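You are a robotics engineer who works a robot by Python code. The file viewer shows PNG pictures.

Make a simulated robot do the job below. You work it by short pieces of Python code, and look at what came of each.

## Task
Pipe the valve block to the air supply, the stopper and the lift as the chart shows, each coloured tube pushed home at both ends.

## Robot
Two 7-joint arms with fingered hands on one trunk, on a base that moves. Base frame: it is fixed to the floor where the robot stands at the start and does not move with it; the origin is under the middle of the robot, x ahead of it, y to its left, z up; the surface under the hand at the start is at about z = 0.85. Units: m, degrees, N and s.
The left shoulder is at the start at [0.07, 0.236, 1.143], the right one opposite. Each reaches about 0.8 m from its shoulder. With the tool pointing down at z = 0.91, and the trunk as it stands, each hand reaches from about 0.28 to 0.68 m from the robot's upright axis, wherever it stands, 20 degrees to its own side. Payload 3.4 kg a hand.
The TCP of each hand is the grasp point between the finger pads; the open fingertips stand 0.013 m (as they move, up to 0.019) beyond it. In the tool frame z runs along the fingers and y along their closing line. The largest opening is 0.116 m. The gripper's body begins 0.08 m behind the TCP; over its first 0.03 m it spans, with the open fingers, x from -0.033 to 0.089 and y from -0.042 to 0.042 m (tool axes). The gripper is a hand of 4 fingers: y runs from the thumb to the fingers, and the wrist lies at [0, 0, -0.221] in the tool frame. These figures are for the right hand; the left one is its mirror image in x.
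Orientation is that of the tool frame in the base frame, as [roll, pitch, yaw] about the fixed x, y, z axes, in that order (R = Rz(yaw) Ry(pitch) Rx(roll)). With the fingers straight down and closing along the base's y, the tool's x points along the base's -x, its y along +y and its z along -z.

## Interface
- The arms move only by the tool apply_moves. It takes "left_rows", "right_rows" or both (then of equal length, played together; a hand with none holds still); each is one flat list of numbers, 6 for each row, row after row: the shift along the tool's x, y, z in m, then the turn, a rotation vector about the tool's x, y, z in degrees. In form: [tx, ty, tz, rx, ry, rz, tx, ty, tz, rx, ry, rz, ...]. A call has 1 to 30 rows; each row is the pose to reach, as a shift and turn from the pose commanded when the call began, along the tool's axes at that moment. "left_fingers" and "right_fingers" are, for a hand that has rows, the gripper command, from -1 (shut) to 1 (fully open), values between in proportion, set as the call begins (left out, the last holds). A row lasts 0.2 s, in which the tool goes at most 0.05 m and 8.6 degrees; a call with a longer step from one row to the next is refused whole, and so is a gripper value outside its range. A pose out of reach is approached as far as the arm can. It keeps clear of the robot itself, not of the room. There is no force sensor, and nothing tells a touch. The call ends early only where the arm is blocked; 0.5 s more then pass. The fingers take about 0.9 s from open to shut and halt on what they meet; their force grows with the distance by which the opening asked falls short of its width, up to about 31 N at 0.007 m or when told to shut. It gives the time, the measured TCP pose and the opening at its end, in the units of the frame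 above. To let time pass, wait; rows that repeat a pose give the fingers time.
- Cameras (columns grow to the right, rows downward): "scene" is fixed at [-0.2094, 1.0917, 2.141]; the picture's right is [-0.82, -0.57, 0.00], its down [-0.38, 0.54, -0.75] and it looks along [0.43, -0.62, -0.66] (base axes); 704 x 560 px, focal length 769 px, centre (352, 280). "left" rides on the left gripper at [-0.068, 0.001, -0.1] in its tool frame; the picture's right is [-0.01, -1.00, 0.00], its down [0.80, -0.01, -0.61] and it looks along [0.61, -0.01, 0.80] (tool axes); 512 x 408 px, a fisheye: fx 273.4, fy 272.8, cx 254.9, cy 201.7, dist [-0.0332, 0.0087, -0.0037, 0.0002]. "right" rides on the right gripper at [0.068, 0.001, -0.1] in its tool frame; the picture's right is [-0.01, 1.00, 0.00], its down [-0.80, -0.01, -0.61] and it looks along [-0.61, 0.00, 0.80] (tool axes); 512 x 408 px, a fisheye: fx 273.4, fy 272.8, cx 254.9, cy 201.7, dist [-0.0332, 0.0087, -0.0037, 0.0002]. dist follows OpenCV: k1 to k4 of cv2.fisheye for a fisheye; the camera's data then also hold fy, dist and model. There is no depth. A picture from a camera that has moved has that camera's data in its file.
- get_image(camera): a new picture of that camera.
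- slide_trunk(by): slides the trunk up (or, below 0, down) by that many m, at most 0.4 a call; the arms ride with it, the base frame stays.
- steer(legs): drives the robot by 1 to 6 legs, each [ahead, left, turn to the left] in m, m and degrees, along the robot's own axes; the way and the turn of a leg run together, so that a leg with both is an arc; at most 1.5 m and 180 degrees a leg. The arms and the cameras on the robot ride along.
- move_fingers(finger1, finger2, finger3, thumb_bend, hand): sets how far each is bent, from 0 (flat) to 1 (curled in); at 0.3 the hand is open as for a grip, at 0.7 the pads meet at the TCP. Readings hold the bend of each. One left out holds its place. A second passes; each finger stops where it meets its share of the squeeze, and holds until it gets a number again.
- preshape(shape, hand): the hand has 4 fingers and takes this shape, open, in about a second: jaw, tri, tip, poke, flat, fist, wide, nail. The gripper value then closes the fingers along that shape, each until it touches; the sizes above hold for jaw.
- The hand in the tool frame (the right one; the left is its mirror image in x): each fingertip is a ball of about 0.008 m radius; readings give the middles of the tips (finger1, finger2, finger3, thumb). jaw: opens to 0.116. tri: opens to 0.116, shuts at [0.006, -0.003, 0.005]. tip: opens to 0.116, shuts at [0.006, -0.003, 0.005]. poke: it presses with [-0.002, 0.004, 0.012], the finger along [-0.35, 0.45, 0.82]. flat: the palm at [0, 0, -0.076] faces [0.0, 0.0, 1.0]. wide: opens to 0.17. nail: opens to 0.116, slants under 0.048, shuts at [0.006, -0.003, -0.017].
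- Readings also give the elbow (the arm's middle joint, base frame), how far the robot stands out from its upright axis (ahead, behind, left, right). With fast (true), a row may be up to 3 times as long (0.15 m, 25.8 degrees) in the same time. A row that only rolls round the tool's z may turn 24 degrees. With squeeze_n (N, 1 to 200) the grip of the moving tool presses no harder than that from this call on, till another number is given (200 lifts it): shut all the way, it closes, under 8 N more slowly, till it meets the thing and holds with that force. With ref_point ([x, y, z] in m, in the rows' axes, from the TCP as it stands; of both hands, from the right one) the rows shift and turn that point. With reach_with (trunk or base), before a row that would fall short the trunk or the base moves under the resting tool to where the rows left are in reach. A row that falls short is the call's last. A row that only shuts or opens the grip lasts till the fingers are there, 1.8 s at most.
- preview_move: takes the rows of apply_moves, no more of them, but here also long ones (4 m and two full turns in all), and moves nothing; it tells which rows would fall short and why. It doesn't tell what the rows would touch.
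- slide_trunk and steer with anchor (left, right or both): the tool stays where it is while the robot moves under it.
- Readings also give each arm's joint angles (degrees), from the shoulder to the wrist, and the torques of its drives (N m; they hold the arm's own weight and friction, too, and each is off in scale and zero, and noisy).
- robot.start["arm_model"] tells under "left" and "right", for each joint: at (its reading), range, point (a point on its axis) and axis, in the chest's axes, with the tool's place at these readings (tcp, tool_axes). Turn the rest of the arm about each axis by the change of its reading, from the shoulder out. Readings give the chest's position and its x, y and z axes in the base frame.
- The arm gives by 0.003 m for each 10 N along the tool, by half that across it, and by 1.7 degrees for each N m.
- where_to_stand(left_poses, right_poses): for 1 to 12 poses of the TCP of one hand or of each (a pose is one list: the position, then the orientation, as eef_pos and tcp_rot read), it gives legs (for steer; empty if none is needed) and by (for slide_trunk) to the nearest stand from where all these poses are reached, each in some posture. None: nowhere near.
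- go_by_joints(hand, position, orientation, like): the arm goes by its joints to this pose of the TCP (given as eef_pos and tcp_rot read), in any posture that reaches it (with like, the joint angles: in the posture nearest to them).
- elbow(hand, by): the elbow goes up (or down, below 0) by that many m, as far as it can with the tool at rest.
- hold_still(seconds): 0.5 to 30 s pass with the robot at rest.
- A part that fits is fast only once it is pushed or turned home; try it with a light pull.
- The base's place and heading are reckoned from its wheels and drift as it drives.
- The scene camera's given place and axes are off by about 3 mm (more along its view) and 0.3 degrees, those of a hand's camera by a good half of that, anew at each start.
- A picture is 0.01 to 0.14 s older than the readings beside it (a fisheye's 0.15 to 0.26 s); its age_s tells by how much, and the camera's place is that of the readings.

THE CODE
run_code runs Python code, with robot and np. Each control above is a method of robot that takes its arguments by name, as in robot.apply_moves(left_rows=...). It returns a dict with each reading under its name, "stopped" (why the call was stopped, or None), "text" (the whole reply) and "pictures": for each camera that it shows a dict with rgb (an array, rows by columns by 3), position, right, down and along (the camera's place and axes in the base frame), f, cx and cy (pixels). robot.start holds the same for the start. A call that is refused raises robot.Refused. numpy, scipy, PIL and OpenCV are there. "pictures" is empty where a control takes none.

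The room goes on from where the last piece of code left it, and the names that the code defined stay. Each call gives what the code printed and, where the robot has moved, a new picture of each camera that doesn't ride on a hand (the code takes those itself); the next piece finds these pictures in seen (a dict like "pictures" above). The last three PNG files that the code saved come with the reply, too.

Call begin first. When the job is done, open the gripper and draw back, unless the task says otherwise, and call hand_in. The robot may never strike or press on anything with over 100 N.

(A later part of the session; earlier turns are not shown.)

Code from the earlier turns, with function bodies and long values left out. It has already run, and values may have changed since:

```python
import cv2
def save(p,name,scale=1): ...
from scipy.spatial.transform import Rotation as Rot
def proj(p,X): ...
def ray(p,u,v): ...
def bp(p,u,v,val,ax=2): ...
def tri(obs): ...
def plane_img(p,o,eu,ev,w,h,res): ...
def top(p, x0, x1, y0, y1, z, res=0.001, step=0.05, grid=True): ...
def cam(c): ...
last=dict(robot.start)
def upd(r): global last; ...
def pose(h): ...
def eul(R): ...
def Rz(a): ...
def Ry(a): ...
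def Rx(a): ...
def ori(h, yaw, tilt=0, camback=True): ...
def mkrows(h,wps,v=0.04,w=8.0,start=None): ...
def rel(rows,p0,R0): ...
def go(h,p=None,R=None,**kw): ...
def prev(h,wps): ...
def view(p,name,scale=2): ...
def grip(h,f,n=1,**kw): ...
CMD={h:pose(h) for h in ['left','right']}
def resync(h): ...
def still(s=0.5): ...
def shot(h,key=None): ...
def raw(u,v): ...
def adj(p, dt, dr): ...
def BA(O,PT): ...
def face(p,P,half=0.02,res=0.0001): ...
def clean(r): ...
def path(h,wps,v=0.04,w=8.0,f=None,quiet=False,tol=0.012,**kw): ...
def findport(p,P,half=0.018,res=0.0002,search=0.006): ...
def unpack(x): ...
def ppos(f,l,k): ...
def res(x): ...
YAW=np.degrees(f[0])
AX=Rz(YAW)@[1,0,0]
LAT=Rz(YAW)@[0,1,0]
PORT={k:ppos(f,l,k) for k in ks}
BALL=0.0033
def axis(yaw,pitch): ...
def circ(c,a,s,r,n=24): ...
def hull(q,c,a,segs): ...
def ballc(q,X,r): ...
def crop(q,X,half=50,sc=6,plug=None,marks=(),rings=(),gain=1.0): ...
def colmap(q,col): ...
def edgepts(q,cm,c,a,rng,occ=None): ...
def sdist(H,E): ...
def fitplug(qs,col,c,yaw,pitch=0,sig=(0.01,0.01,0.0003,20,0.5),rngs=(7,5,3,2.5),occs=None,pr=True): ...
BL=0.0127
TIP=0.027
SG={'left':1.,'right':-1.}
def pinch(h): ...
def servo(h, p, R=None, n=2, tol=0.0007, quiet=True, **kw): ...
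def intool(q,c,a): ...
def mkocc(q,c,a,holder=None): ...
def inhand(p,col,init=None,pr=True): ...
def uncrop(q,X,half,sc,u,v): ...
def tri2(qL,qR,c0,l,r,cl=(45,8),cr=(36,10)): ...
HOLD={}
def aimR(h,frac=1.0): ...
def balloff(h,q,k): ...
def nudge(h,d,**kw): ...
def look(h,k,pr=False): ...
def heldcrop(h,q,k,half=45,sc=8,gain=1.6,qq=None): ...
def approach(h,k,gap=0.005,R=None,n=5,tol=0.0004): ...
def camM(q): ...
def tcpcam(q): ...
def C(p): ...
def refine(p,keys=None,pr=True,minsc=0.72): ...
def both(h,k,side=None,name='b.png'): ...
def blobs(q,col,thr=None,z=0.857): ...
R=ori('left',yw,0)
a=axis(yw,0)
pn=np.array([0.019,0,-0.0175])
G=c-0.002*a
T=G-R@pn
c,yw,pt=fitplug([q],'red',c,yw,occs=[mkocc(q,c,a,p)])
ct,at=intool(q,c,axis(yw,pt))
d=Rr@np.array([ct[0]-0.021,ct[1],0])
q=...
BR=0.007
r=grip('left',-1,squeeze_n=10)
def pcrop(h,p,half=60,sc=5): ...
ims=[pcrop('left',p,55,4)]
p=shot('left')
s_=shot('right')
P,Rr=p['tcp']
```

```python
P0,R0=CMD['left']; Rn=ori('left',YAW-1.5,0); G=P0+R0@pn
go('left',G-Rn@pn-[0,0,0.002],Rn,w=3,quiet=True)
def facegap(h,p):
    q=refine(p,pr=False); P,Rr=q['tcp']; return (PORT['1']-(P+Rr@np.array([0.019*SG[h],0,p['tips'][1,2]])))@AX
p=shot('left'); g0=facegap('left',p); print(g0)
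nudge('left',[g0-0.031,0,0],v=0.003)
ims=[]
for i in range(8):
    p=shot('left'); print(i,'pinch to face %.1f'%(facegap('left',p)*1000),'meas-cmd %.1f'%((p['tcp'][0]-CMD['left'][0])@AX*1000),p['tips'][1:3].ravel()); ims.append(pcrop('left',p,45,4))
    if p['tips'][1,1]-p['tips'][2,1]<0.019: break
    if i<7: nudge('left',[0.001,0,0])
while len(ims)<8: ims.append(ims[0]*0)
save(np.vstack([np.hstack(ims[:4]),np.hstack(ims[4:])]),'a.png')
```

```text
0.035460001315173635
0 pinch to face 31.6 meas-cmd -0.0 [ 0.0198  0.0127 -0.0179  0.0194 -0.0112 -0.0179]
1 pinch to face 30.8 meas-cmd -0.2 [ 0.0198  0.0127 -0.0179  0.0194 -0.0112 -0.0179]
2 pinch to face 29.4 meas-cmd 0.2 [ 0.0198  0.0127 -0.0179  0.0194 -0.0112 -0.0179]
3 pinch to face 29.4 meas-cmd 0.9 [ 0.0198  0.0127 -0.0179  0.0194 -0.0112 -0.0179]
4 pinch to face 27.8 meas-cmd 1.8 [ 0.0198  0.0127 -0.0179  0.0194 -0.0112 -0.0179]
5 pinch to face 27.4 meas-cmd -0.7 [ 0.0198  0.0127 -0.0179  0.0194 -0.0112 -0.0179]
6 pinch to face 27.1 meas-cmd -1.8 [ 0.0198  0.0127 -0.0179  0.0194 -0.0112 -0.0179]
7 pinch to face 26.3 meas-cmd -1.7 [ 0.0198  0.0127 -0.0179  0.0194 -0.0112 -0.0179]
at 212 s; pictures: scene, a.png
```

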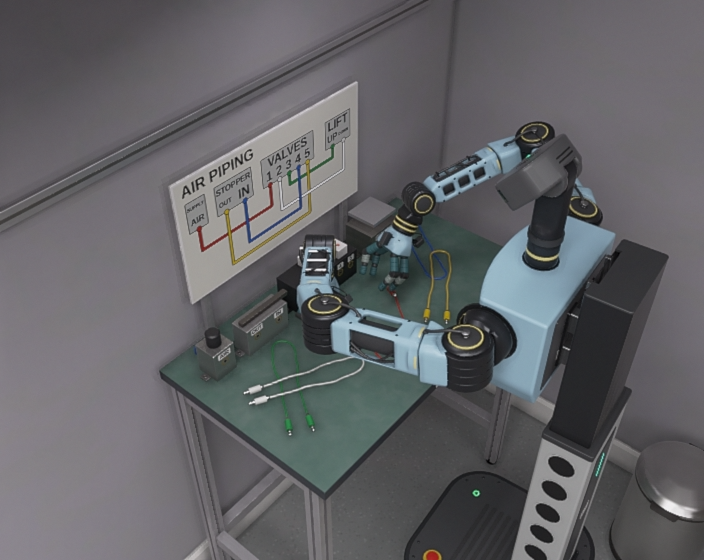

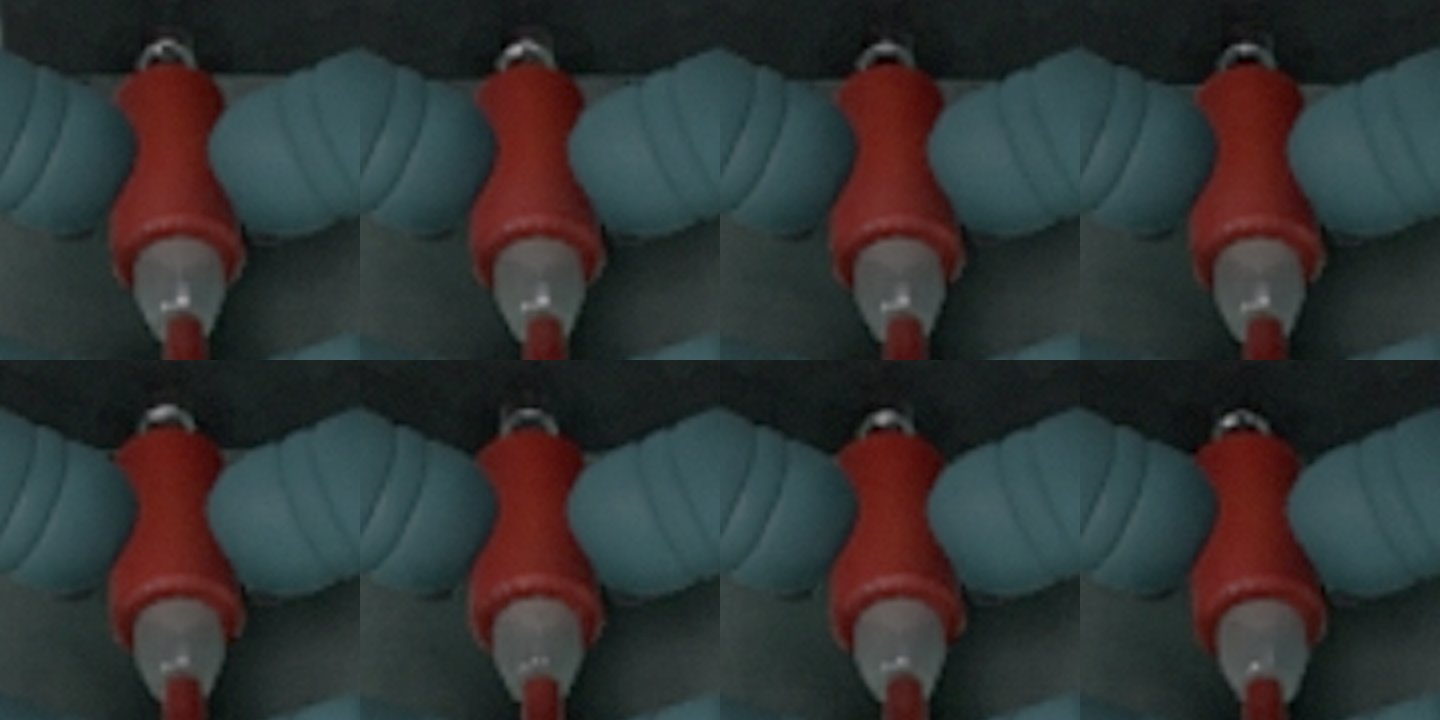

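```python
ims=[]
for i in range(4):
    nudge('left',[0.001,0,0])
    p=shot('left'); print(i,'pinch to face %.1f'%(facegap('left',p)*1000),'meas-cmd %.1f'%((p['tcp'][0]-CMD['left'][0])@AX*1000),p['tips'][1:3].ravel(),last['left_joint torques']); ims.append(pcrop('left',p,45,4))
    if p['tips'][1,1]-p['tips'][2,1]<0.021: break
nudge('left',[-0.008,0,0],v=0.003)
p=shot('left'); print('pinch to face %.1f'%(facegap('left',p)*1000),'meas-cmd %.1f'%((p['tcp'][0]-CMD['left'][0])@AX*1000),p['tips'][1:3].ravel(),last['left_joint torques']); ims.append(pcrop('left',p,45,4))
save(np.hstack(ims),'a.png')
```

```text
0 pinch to face 26.9 meas-cmd -2.4 [ 0.0198  0.0127 -0.0179  0.0194 -0.0112 -0.0179] [20.59, 2.7, 7.35, -2.37, -1.15, 1.21, -0.05]
1 pinch to face 26.6 meas-cmd -3.7 [ 0.0198  0.0127 -0.0179  0.0194 -0.0112 -0.0179] [21.13, 3.14, 7.74, -2.86, -1.44, 1.48, -0.03]
2 pinch to face 26.2 meas-cmd -4.3 [ 0.0198  0.0127 -0.0179  0.0194 -0.0112 -0.0179] [21.56, 4.24, 7.84, -3.85, -1.72, 1.63, -0.03]
3 pinch to face 25.3 meas-cmd -3.6 [ 0.0198  0.0127 -0.0179  0.0194 -0.0112 -0.0179] [21.93, 4.78, 7.57, -4.13, -1.88, 1.79, -0.02]
pinch to face 27.4 meas-cmd 0.2 [ 0.0198  0.0127 -0.0179  0.0194 -0.0112 -0.0179] [17.17, 0.42, 6.55, 0.17, 0.02, -0.01, -0.03]
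at 218 s; pictures: scene, a.png
```

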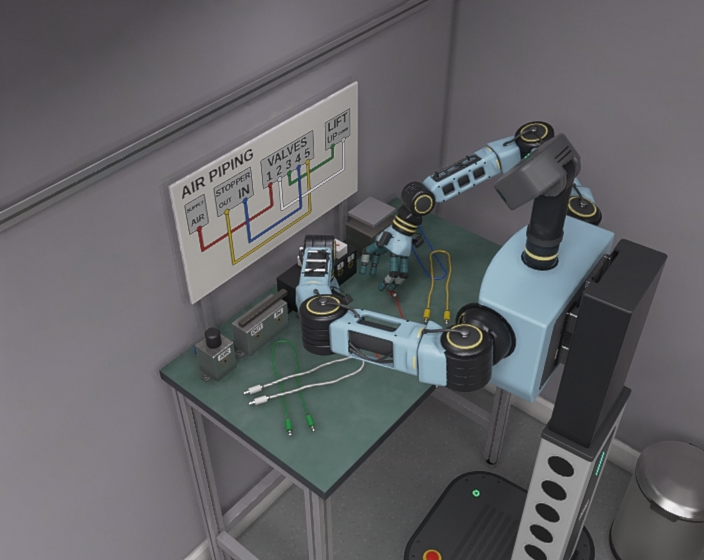

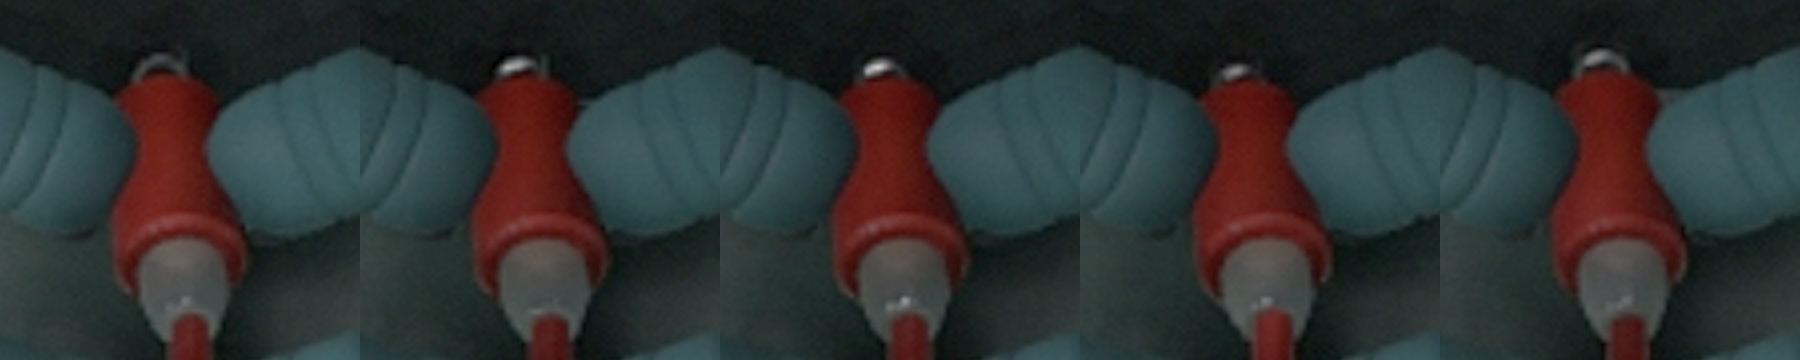

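```python
AM=robot.start['arm_model']
def jaxes(h):
    m=AM[h]; qd=np.array(last[h+'_joint angles'])-np.array(m['at']); Rc=np.eye(3); tc=np.zeros(3); ax=[];pts=[]
    for i in range(7):
        a=Rc@np.array(m['axis'][i]); pt=Rc@np.array(m['point'][i])+tc; ax.append(a); pts.append(pt)
        Ri=Rot.from_rotvec(a/np.linalg.norm(a)*np.radians(qd[i])).as_matrix(); Rc=Ri@Rc; tc=Ri@(tc-pt)+pt
    return np.array(ax),np.array(pts),Rc@np.array(m['tcp'])+tc
def tau(h): return np.array(last[h+'_joint torques'])
def force(h,t0):
    # horizontal force of the hand on the world (along AX, LAT), from the wrist drives
    ax,pts,tcp=jaxes(h); X=tcp+pose(h)[1]@np.array([0.035*SG[h],0,-0.014]); J=np.cross(ax,X-pts); d=tau(h)-t0
    A=np.stack([J[4:6]@AX,J[4:6]@LAT],1); return np.linalg.solve(A,d[4:6])
R=ori('left',YAW,0)
go('left',CMD['left'][0]-0.01*AX+[0,0,0.02],R,v=0.01,quiet=True)
go('left',PORT['1']-AX*(0.019+TIP+0.022)+[0,0,-0.014],R,v=0.01)
go('right',[0.585,-0.085,0.89],ori('right',78,38),v=0.02,f=0.0)
p=shot('left'); s_=shot('right'); qL=refine(p); qR=refine(s_)
P,Rr=qL['tcp']; c0=P+Rr@[0.019,0.0,-0.014]
save(np.hstack([crop(qL,c0,50,7,gain=1.6),crop(qR,c0,35,10,gain=1.6,marks=[P+Rr@t for t in p['tips']],rings=[PORT['IN'],PORT['1']])]),'b.png'); save(np.ascontiguousarray(s_['rgb'][::-1,::-1]),'a.png',2)
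```

```text
left at [0.6003 0.0511 0.882 ] [-179.9    0.    -4.6] err [-0.6 -1.4  1. ] [ 0.1 -0.  -0.1] w 0.0 j [87.2, 19.8, -95.9, 80.7, 88.2, -82.8, -33.4]
right at [ 0.5842 -0.086   0.8884] [ 179.9   37.9 -102.1] err [-0.8 -1.  -1.6] [-0.1  0.1 -0. ] w 0.0568 j [92.4, 50.4, -109.7, 102.7, 112.1, -39.8, -130.3]
refine left ['OUT', '1', '2'] [ 0.87 -0.34  0.59  0.03  0.06  0.01] [-0.  -0.  -0.   0.1  0.1 -0.1]
no ports
at 221 s; pictures: scene, b.png, a.png
```

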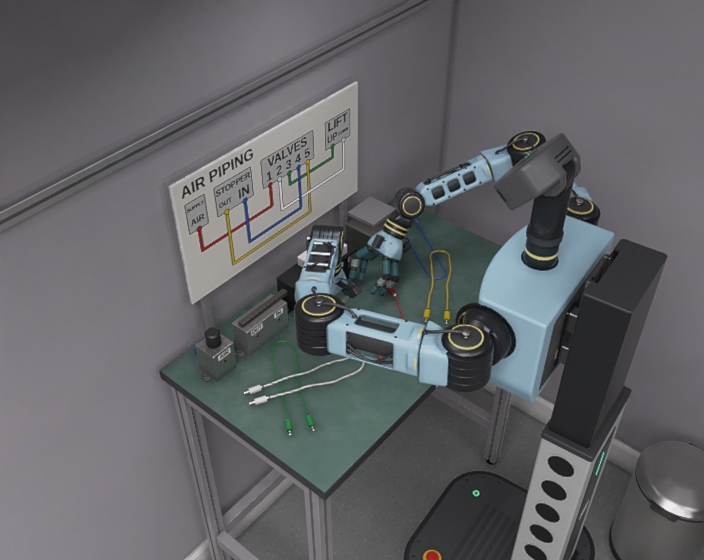

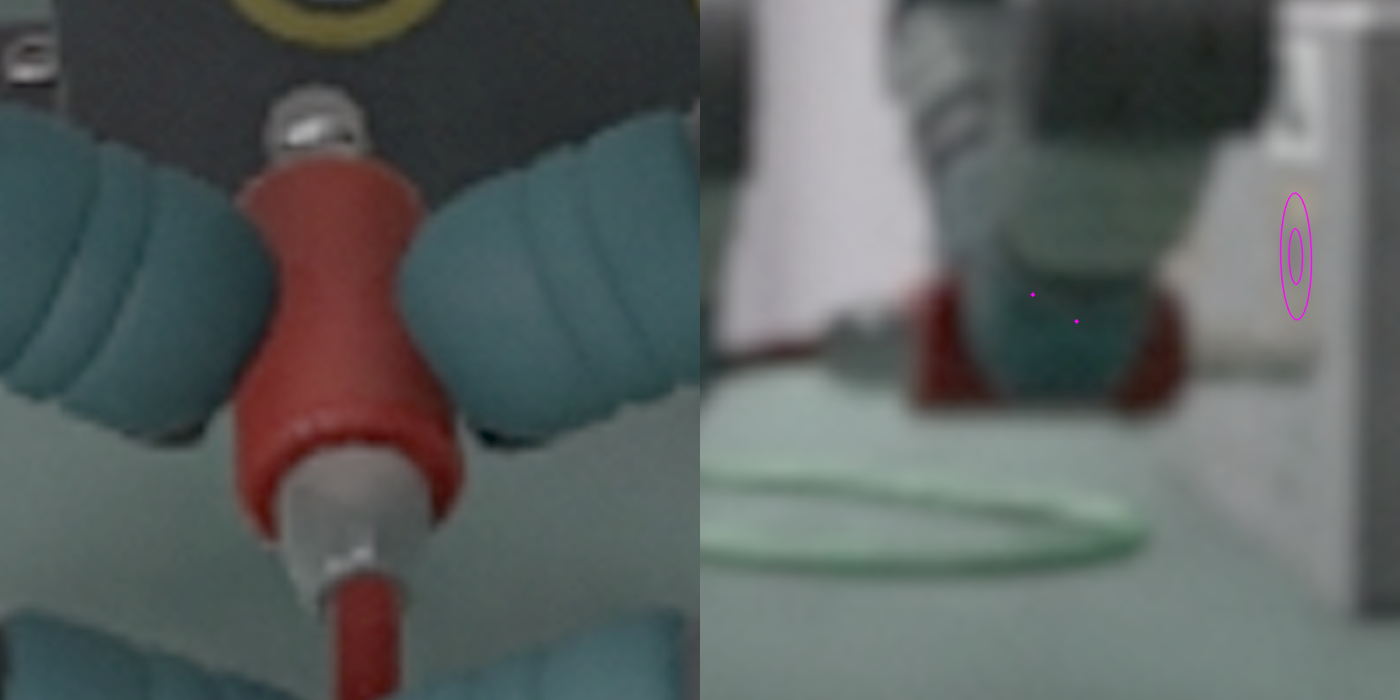

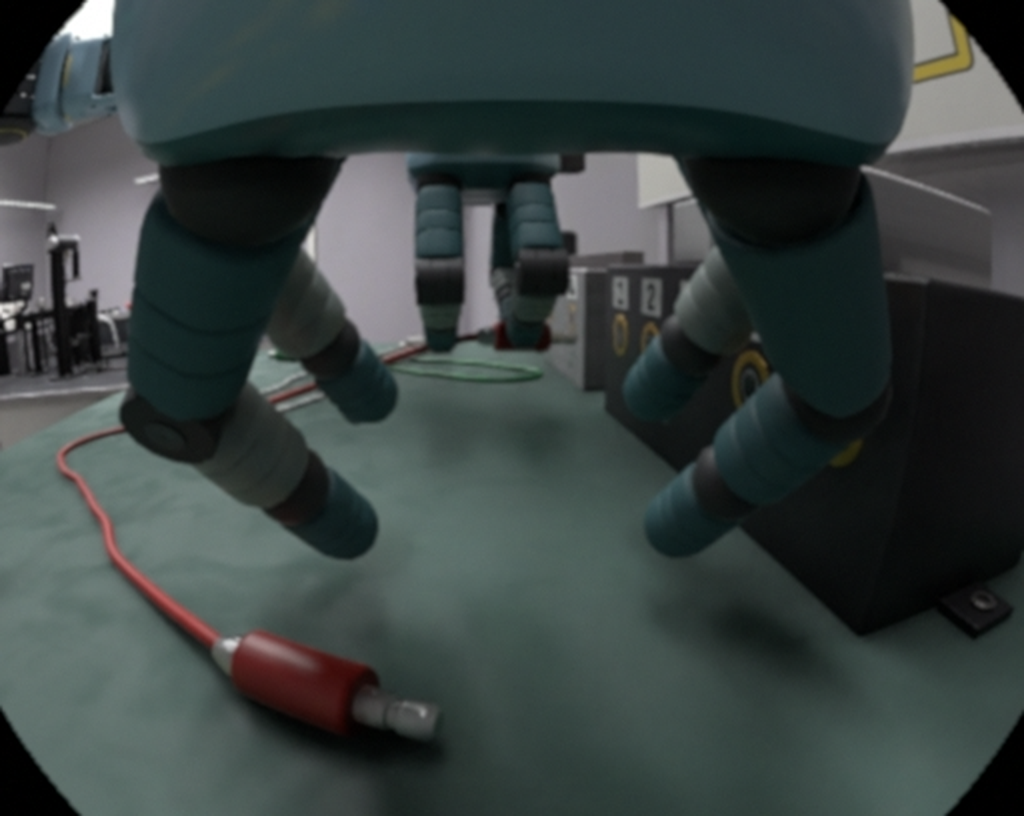

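```python
tb,e1=tri2(qL,qR,c0,(317,135),(588,345),(50,7),(35,10)); nb,e2=tri2(qL,qR,c0,(364,594),(122,350),(50,7),(35,10))
d=tb-nb; print(tb,nb,e1,e2,np.linalg.norm(d),np.degrees(np.arctan2(d[1],d[0])),np.degrees(np.arcsin(d[2]/np.linalg.norm(d))))
a=d/np.linalg.norm(d); c=tb-a*(TIP-BALL); print('centre in tool',Rr.T@(c-P))
HOLD['left']=dict(ball=Rr.T@(tb-P),a=Rr.T@a,col='red'); print(HOLD)
save(np.hstack([crop(qL,c0,50,7,gain=1.6,plug=(c,a)),crop(qR,c0,35,10,gain=1.6,plug=(c,a))]),'a.png')
Rn=aimR('left',1.0); print(eul(Rn))
p,q,o=approach('left','1',0.004,Rn,n=6,tol=0.0003)
both('left','1','right','b.png');
```

```text
[0.6434 0.0503 0.8948] [0.5988 0.0507 0.8962] [array([-0.1,  0.7]), array([ 0.2, -0.2])] [array([-0.1, -0.9]), array([-0.3,  0.3])] 0.04462658487009226 -0.5016233961367631 -1.7590679483109501
centre in tool [ 0.0191 -0.0007 -0.014 ]
{'left': {'ball': array([ 0.0427, -0.0023, -0.0134]), 'a': array([ 0.9971, -0.0712,  0.0273]), 'col': 'red'}}
[180.      -1.5624  -8.5732]
 off [-6.96 -1.37 -0.43]
 off [-4.39  0.45  0.48]
 off [-4.25  0.06 -0.29]
off [-4.03  0.1  -0.1 ] pose-cmd [ 0.  -1.3  1.1] ['1'] [ 0.0198  0.0127 -0.0179  0.0194 -0.0112 -0.0179]
no ports
at 226 s; pictures: scene, a.png, b.png
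```

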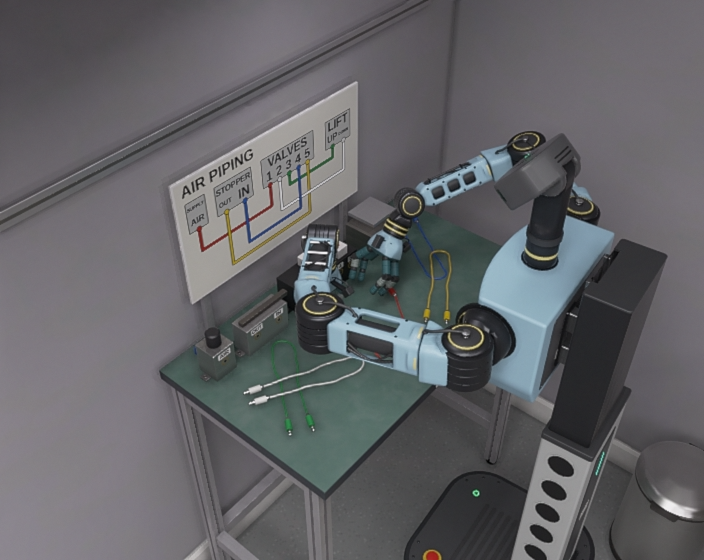

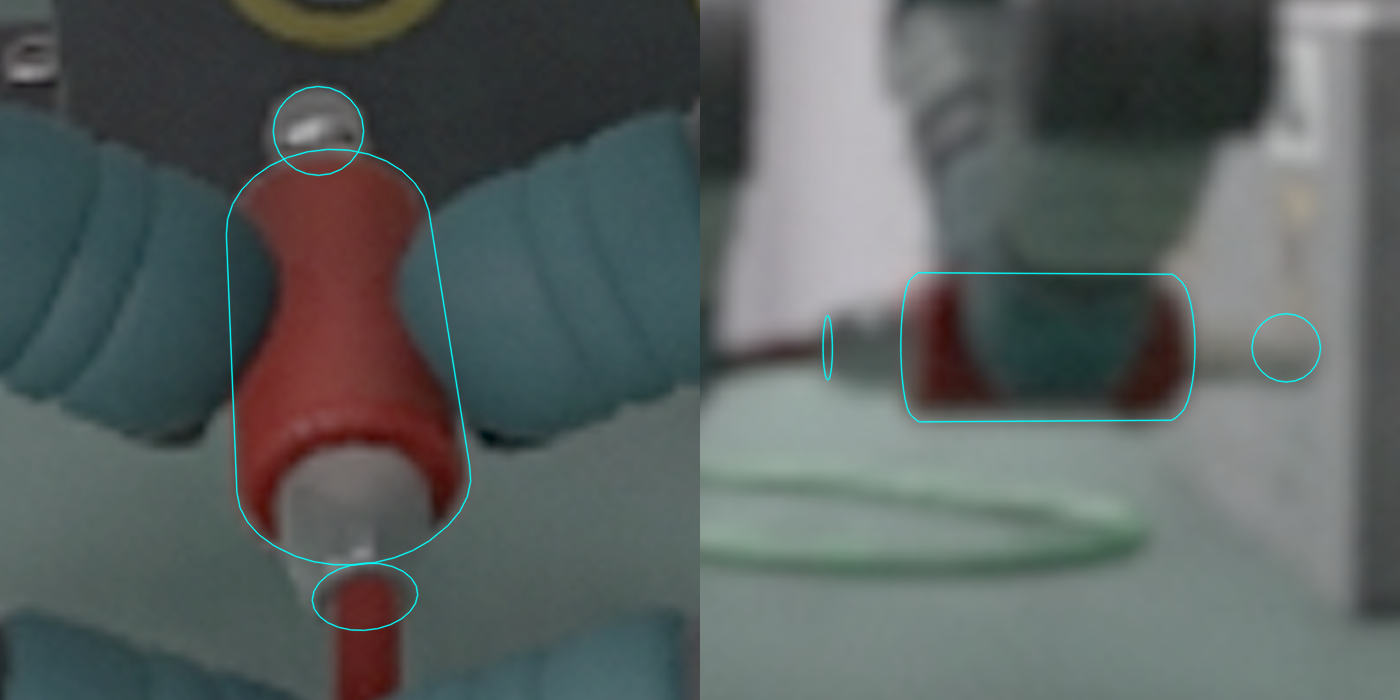

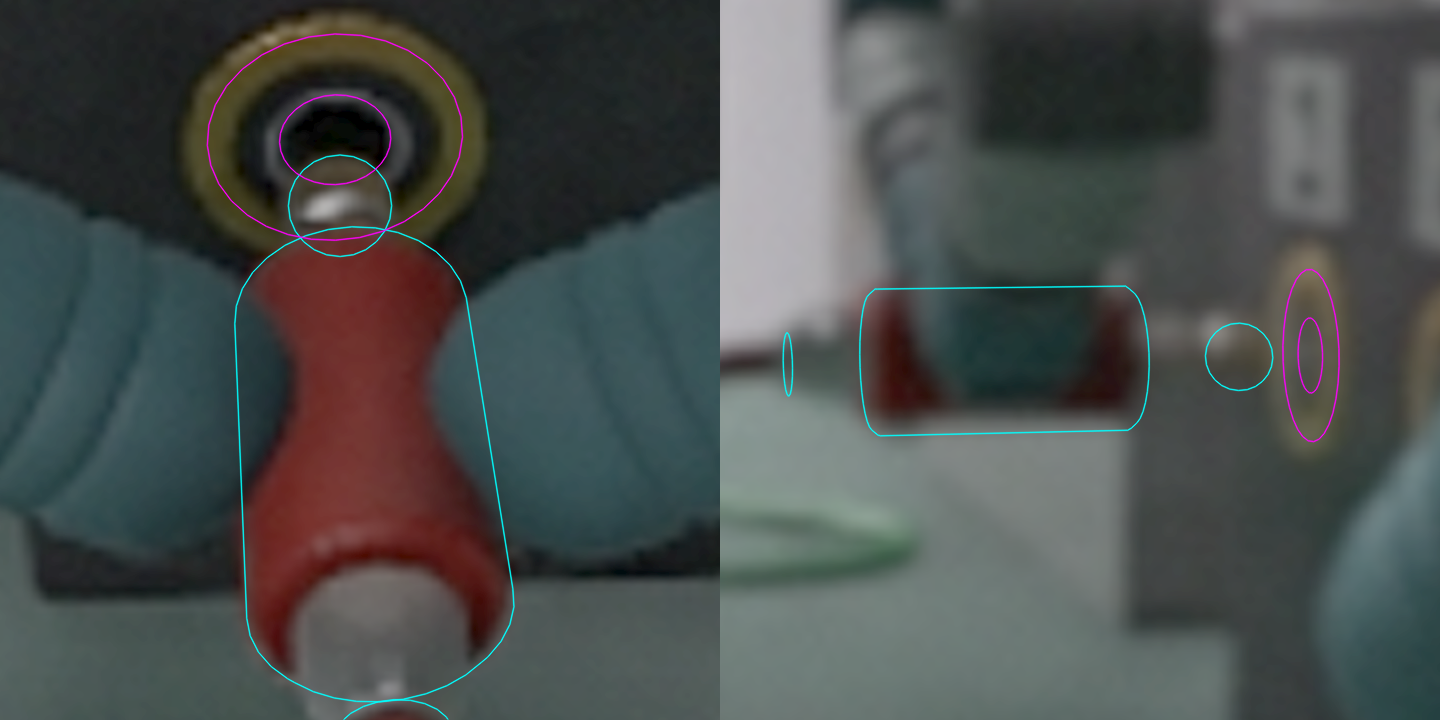

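```python
def feed(h,k,n,step=0.001,fmax=4.0,t0=None,corr=True,zaim=0.0,yaim=0.0):
    global T0
    if t0 is None: still(0.5); T0=t0=tau(h)
    for i in range(n):
        d=np.array([step,0,0])
        if corr and i>0 and o[0]<-0.0002: d[1:]=np.clip(-0.6*(o[1:]-[yaim,zaim]),-0.0006,0.0006)
        nudge(h,d)
        p,q,o=look(h,k); F=force(h,t0)
        print('  off',(o*1000).round(2),'F',F.round(1),q.get('nports'),'w %.1f'%((p['tips'][1,1]-p['tips'][2,1])*1000))
        if F[0]>fmax or p['tips'][1,1]-p['tips'][2,1]<0.019: break
    return p,q,o,F
nudge('left',[0,0,-0.0004])
p,q,o,F=feed('left','1',10,zaim=-0.0004)
both('left','1','right','b.png');
```

```text
off [-4.78  0.15  0.07] F [-0.3  0.3] ['1'] w 23.9
  off [-3.12 -0.16 -0.81] F [-0.2  0.1] ['1'] w 23.9
  off [-1.43  0.31 -0.69] F [-0.4  0.2] ['1'] w 23.9
  off [-1.39  0.39  0.21] F [-0.4  0.3] ['1'] w 23.9
  off [ 0.35 -0.42 -0.92] F [-0.4  0.2] ['1'] w 23.9
  off [ 0.74 -0.15 -0.63] F [-0.4  0.2] ['1'] w 23.9
no ports
  off [ 2.08 -1.28  0.45] F [-0.  -0.2] None w 23.9
no ports
  off [ 2.3  -1.11  0.11] F [ 0.5 -0. ] None w 23.9
no ports
  off [ 2.84 -0.3  -0.82] F [ 1.3 -0.5] None w 23.9
  off [ 3.59 -0.47 -0.06] F [ 2.3 -0.6] ['5'] w 23.9
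off [ 3.6  -0.47 -0.06] pose-cmd [-1.3 -1.   1.2] ['5'] [ 0.0198  0.0127 -0.0179  0.0194 -0.0112 -0.0179]
no ports
at 238 s; pictures: scene, b.png
```

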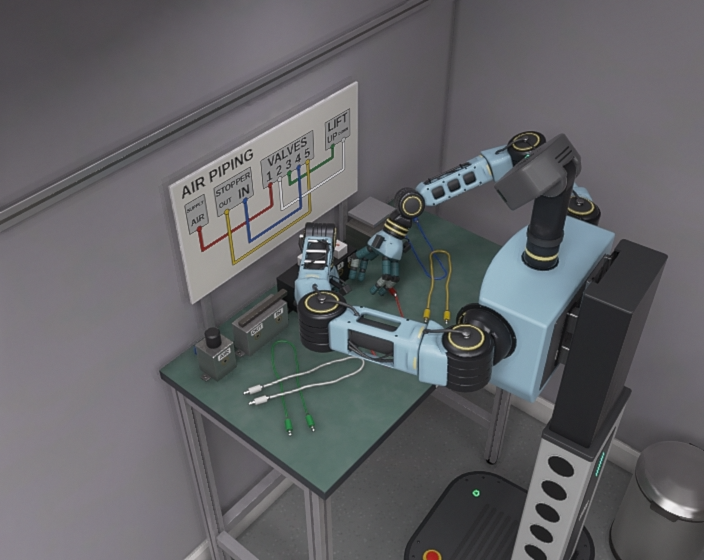

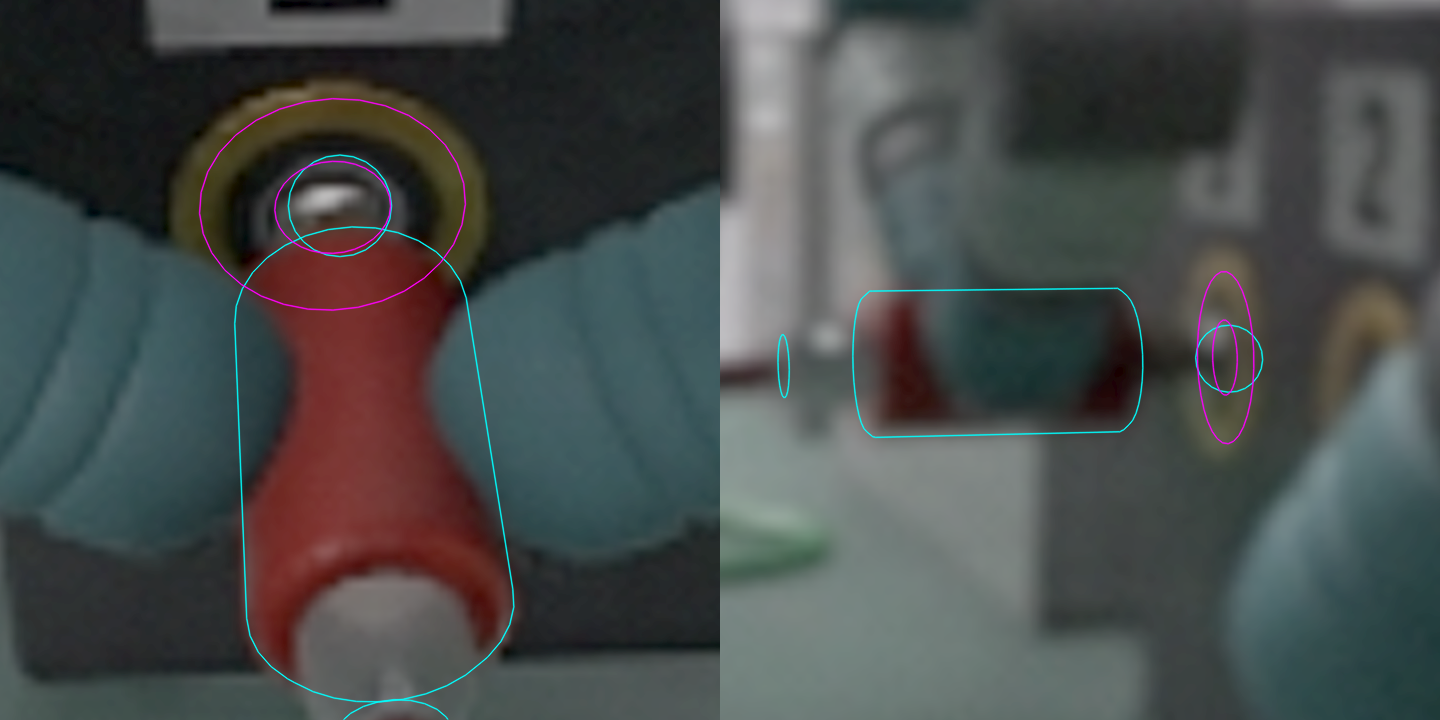

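```python
nudge('left',[0,0.0007,-0.0002])
p,q,o,F=feed('left','1',8,t0=T0,fmax=7,corr=False)
both('left','1','right','b.png');
```

```text
off [ 4.62 -1.03 -0.59] F [ 3.1 -0.4] ['5'] w 23.9
  off [ 6.78 -0.6  -0.41] F [1.1 0.4] ['5'] w 23.9
  off [ 7.91 -0.51  0.03] F [3.  0.1] ['5'] w 23.9
  off [ 8.35 -0.47 -0.11] F [4.  0.1] ['5'] w 23.9
  off [ 8.03  0.03 -0.02] F [ 4.7 -0.6] ['5'] w 23.9
  off [8.62 0.08 0.55] F [ 5.6 -0.3] ['5'] w 23.9
  off [ 9.1  -0.12  0.57] F [ 6.6 -0.6] ['5'] w 23.9
  off [ 9.63 -0.42  0.27] F [ 7.2 -0.6] ['5'] w 23.9
off [ 9.99 -0.66  0.62] pose-cmd [-5.  -1.8  2.5] ['5'] [ 0.0198  0.0127 -0.0179  0.0194 -0.0112 -0.0179]
no ports
at 247 s; pictures: scene, b.png
```

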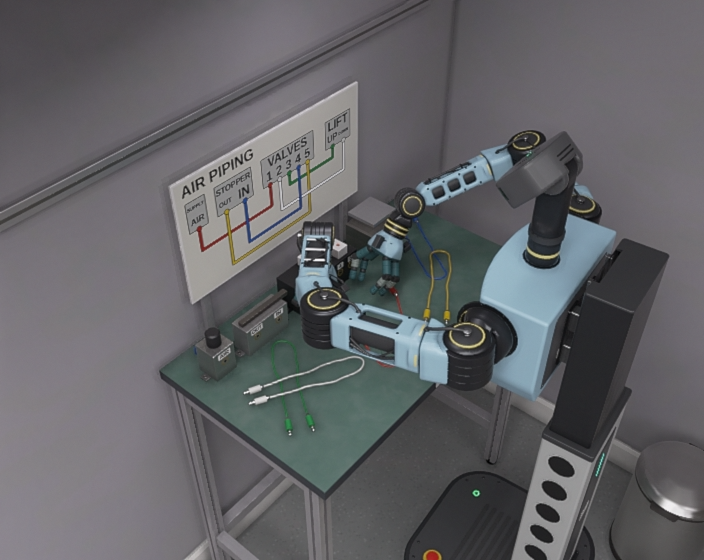

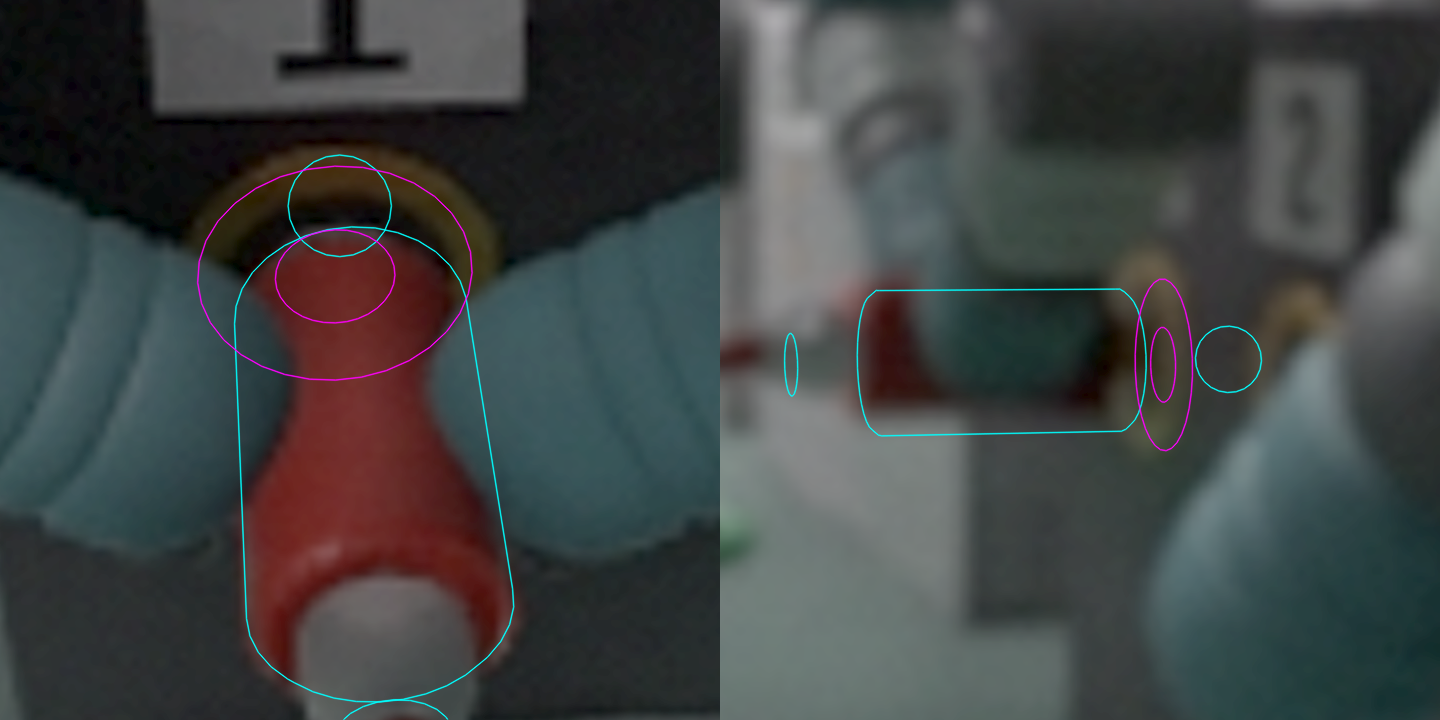

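```python
nudge('left',[0,0.0003,-0.0013]); p,q,o=look('left','1'); print((o*1000).round(2),force('left',T0))
p,q,o,F=feed('left','1',8,t0=T0,fmax=12,corr=False)
both('left','1','right','b.png');
```

```text
[10.77 -0.67 -0.23] [ 8.8676 -0.8071]
  off [11.48 -0.1  -0.23] F [ 7.2 -0.6] ['5'] w 24.0
  off [12.66 -0.32 -0.09] F [ 6.5 -0.5] ['5'] w 24.0
  off [14.6  -0.96 -0.51] F [ 6.5 -0. ] ['5'] w 24.0
  off [14.78 -0.76 -0.66] F [7.5 0.5] ['5'] w 24.0
  off [15.05 -0.8  -0.42] F [ 9.1 -0.3] ['5'] w 24.0
  off [14.23  0.01  0.09] F [ 9.8 -0.6] ['5'] w 24.0
  off [14.53  0.01 -0.06] F [13.2 -1.3] ['5'] w 24.0
off [14.66  0.01 -0.03] pose-cmd [-5.8 -0.5  1.4] ['5'] [ 0.0198  0.0127 -0.0179  0.0187 -0.0113 -0.0185]
no ports
at 257 s; pictures: scene, b.png
```

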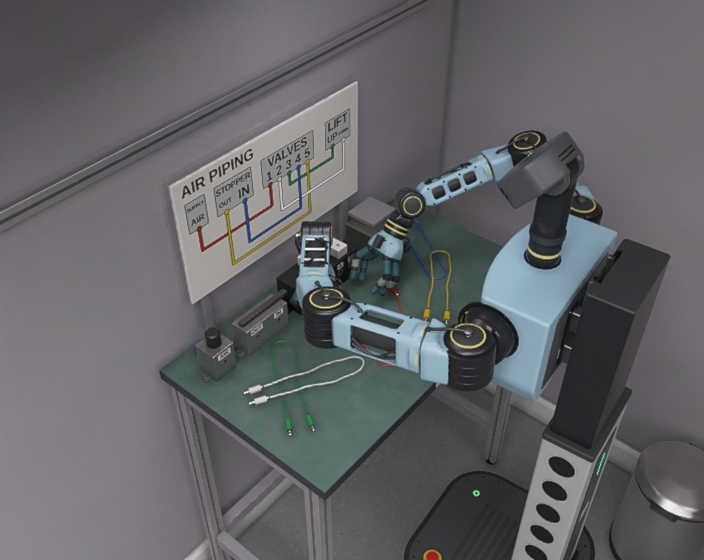

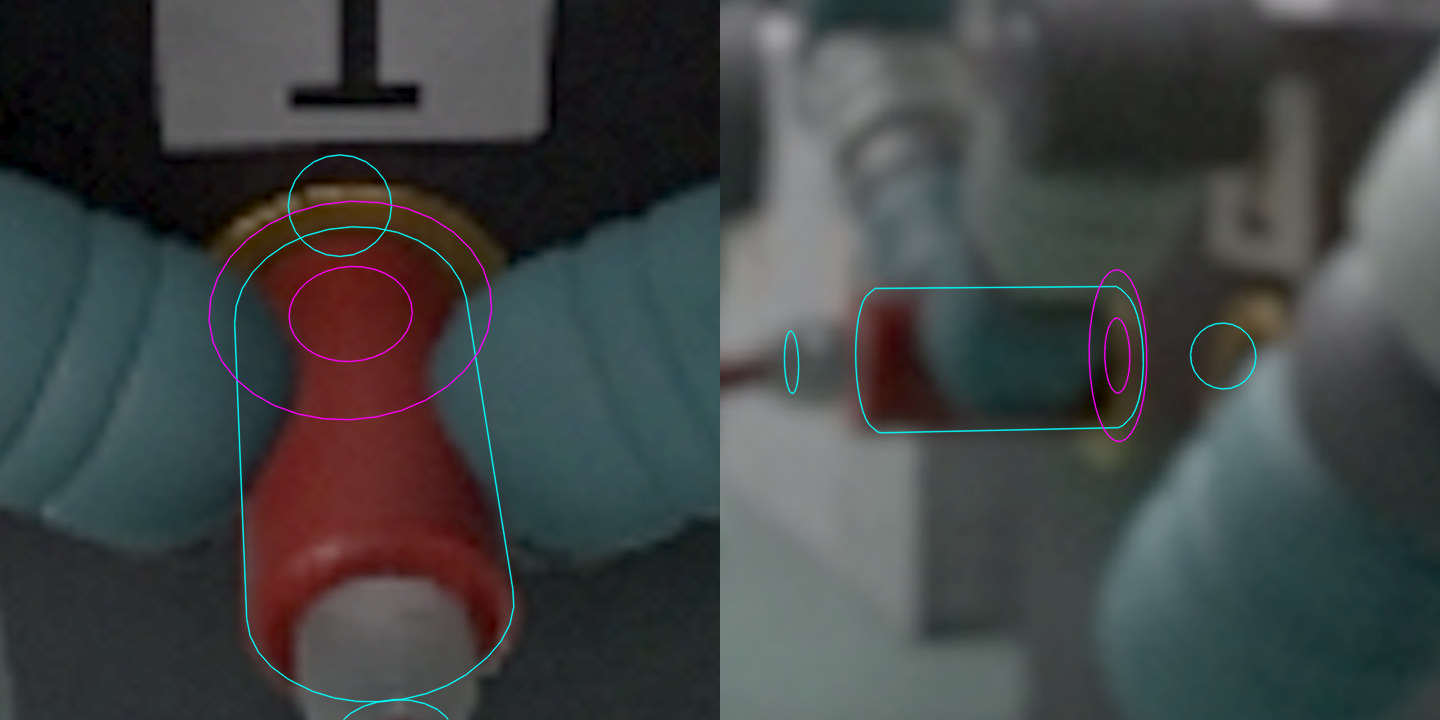

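```python
def pulltest(h,k,t0,fp=-2.5):
    F=force(h,t0); nudge(h,[-max(0,F[0]-3)*0.00045,0,0],v=0.002)
    for i in range(9):
        p,q,o=look(h,k); F=force(h,t0); print('  pull off',(o*1000).round(2),'F',F.round(1))
        if F[0]<fp or o[0]<0.0115: break
        nudge(h,[-0.0008,0,0])
    return p,q,o,F
p,q,o,F=pulltest('left','1',T0)
```

```text
pull off [14.64 -0.39 -0.65] F [4.  0.6]
  pull off [14.49 -0.29 -0.71] F [2.7 0.6]
  pull off [14.46 -1.08 -0.6 ] F [-0.   1.8]
  pull off [14.35 -0.96 -0.61] F [-0.2  1.9]
  pull off [14.09 -1.   -1.08] F [-1.8  1.4]
  pull off [13.99 -0.97 -1.01] F [-2.4  1.6]
  pull off [13.26 -0.02 -0.81] F [-5.4  2.4]
at 264 s; pictures: scene
```

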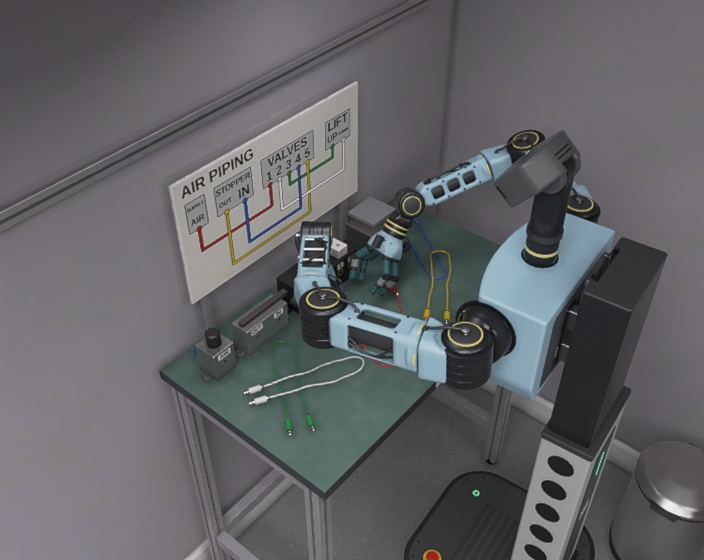

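```python
def rehome(h,k,t0,ft=10.0):
    F=force(h,t0)
    for i in range(7):
        nudge(h,[np.clip((ft+1-F[0])*0.0004,0.0008,0.004),0,0],v=0.002); still(0.5); F=force(h,t0)
        if F[0]>ft: break
    p,q,o=look(h,k); F=force(h,t0); print('  home off',(o*1000).round(2),'F',F.round(1))
    nudge(h,[-(F[0]-1.5)*0.00055,0,0],v=0.002); p,q,o=look(h,k); print('  relaxed',(o*1000).round(2),force(h,t0).round(1))
rehome('left','1',T0)
grip('left',-0.66); still(0.5); print(last['left_fingertips'])
nudge('left',[-0.004,0,0.03],v=0.008)
p=shot('left'); qL=refine(p); s_=shot('right'); qR=refine(s_)
cs=PORT['1']-AX*BL
save(np.hstack([crop(qL,cs,45,8,gain=1.6,plug=(cs,AX),rings=[PORT['1']]),crop(qR,cs,36,10,gain=1.6,plug=(cs,AX),rings=[PORT['1'],PORT['2']])]),'b.png')
save(np.hstack([crop(qL,cs,45,8,gain=1.6),crop(qR,cs,36,10,gain=1.6)]),'a.png')
```

```text
home off [15.55 -0.8  -0.73] F [11.2 -1.6]
  relaxed [14.   -0.21 -0.77] [0.6 1.3]
[[-0.0189, 0.0183, -0.0166], [0.0198, 0.0179, -0.0187], [0.019, -0.018, -0.0164], [-0.0194, -0.0177, -0.0166]]
refine left ['OUT', '2'] [ 0.32 -1.7  -0.44  0.05  0.06 -0.01] [ 0. -0. -0. -0.]
no ports
at 274 s; pictures: scene, b.png, a.png
```

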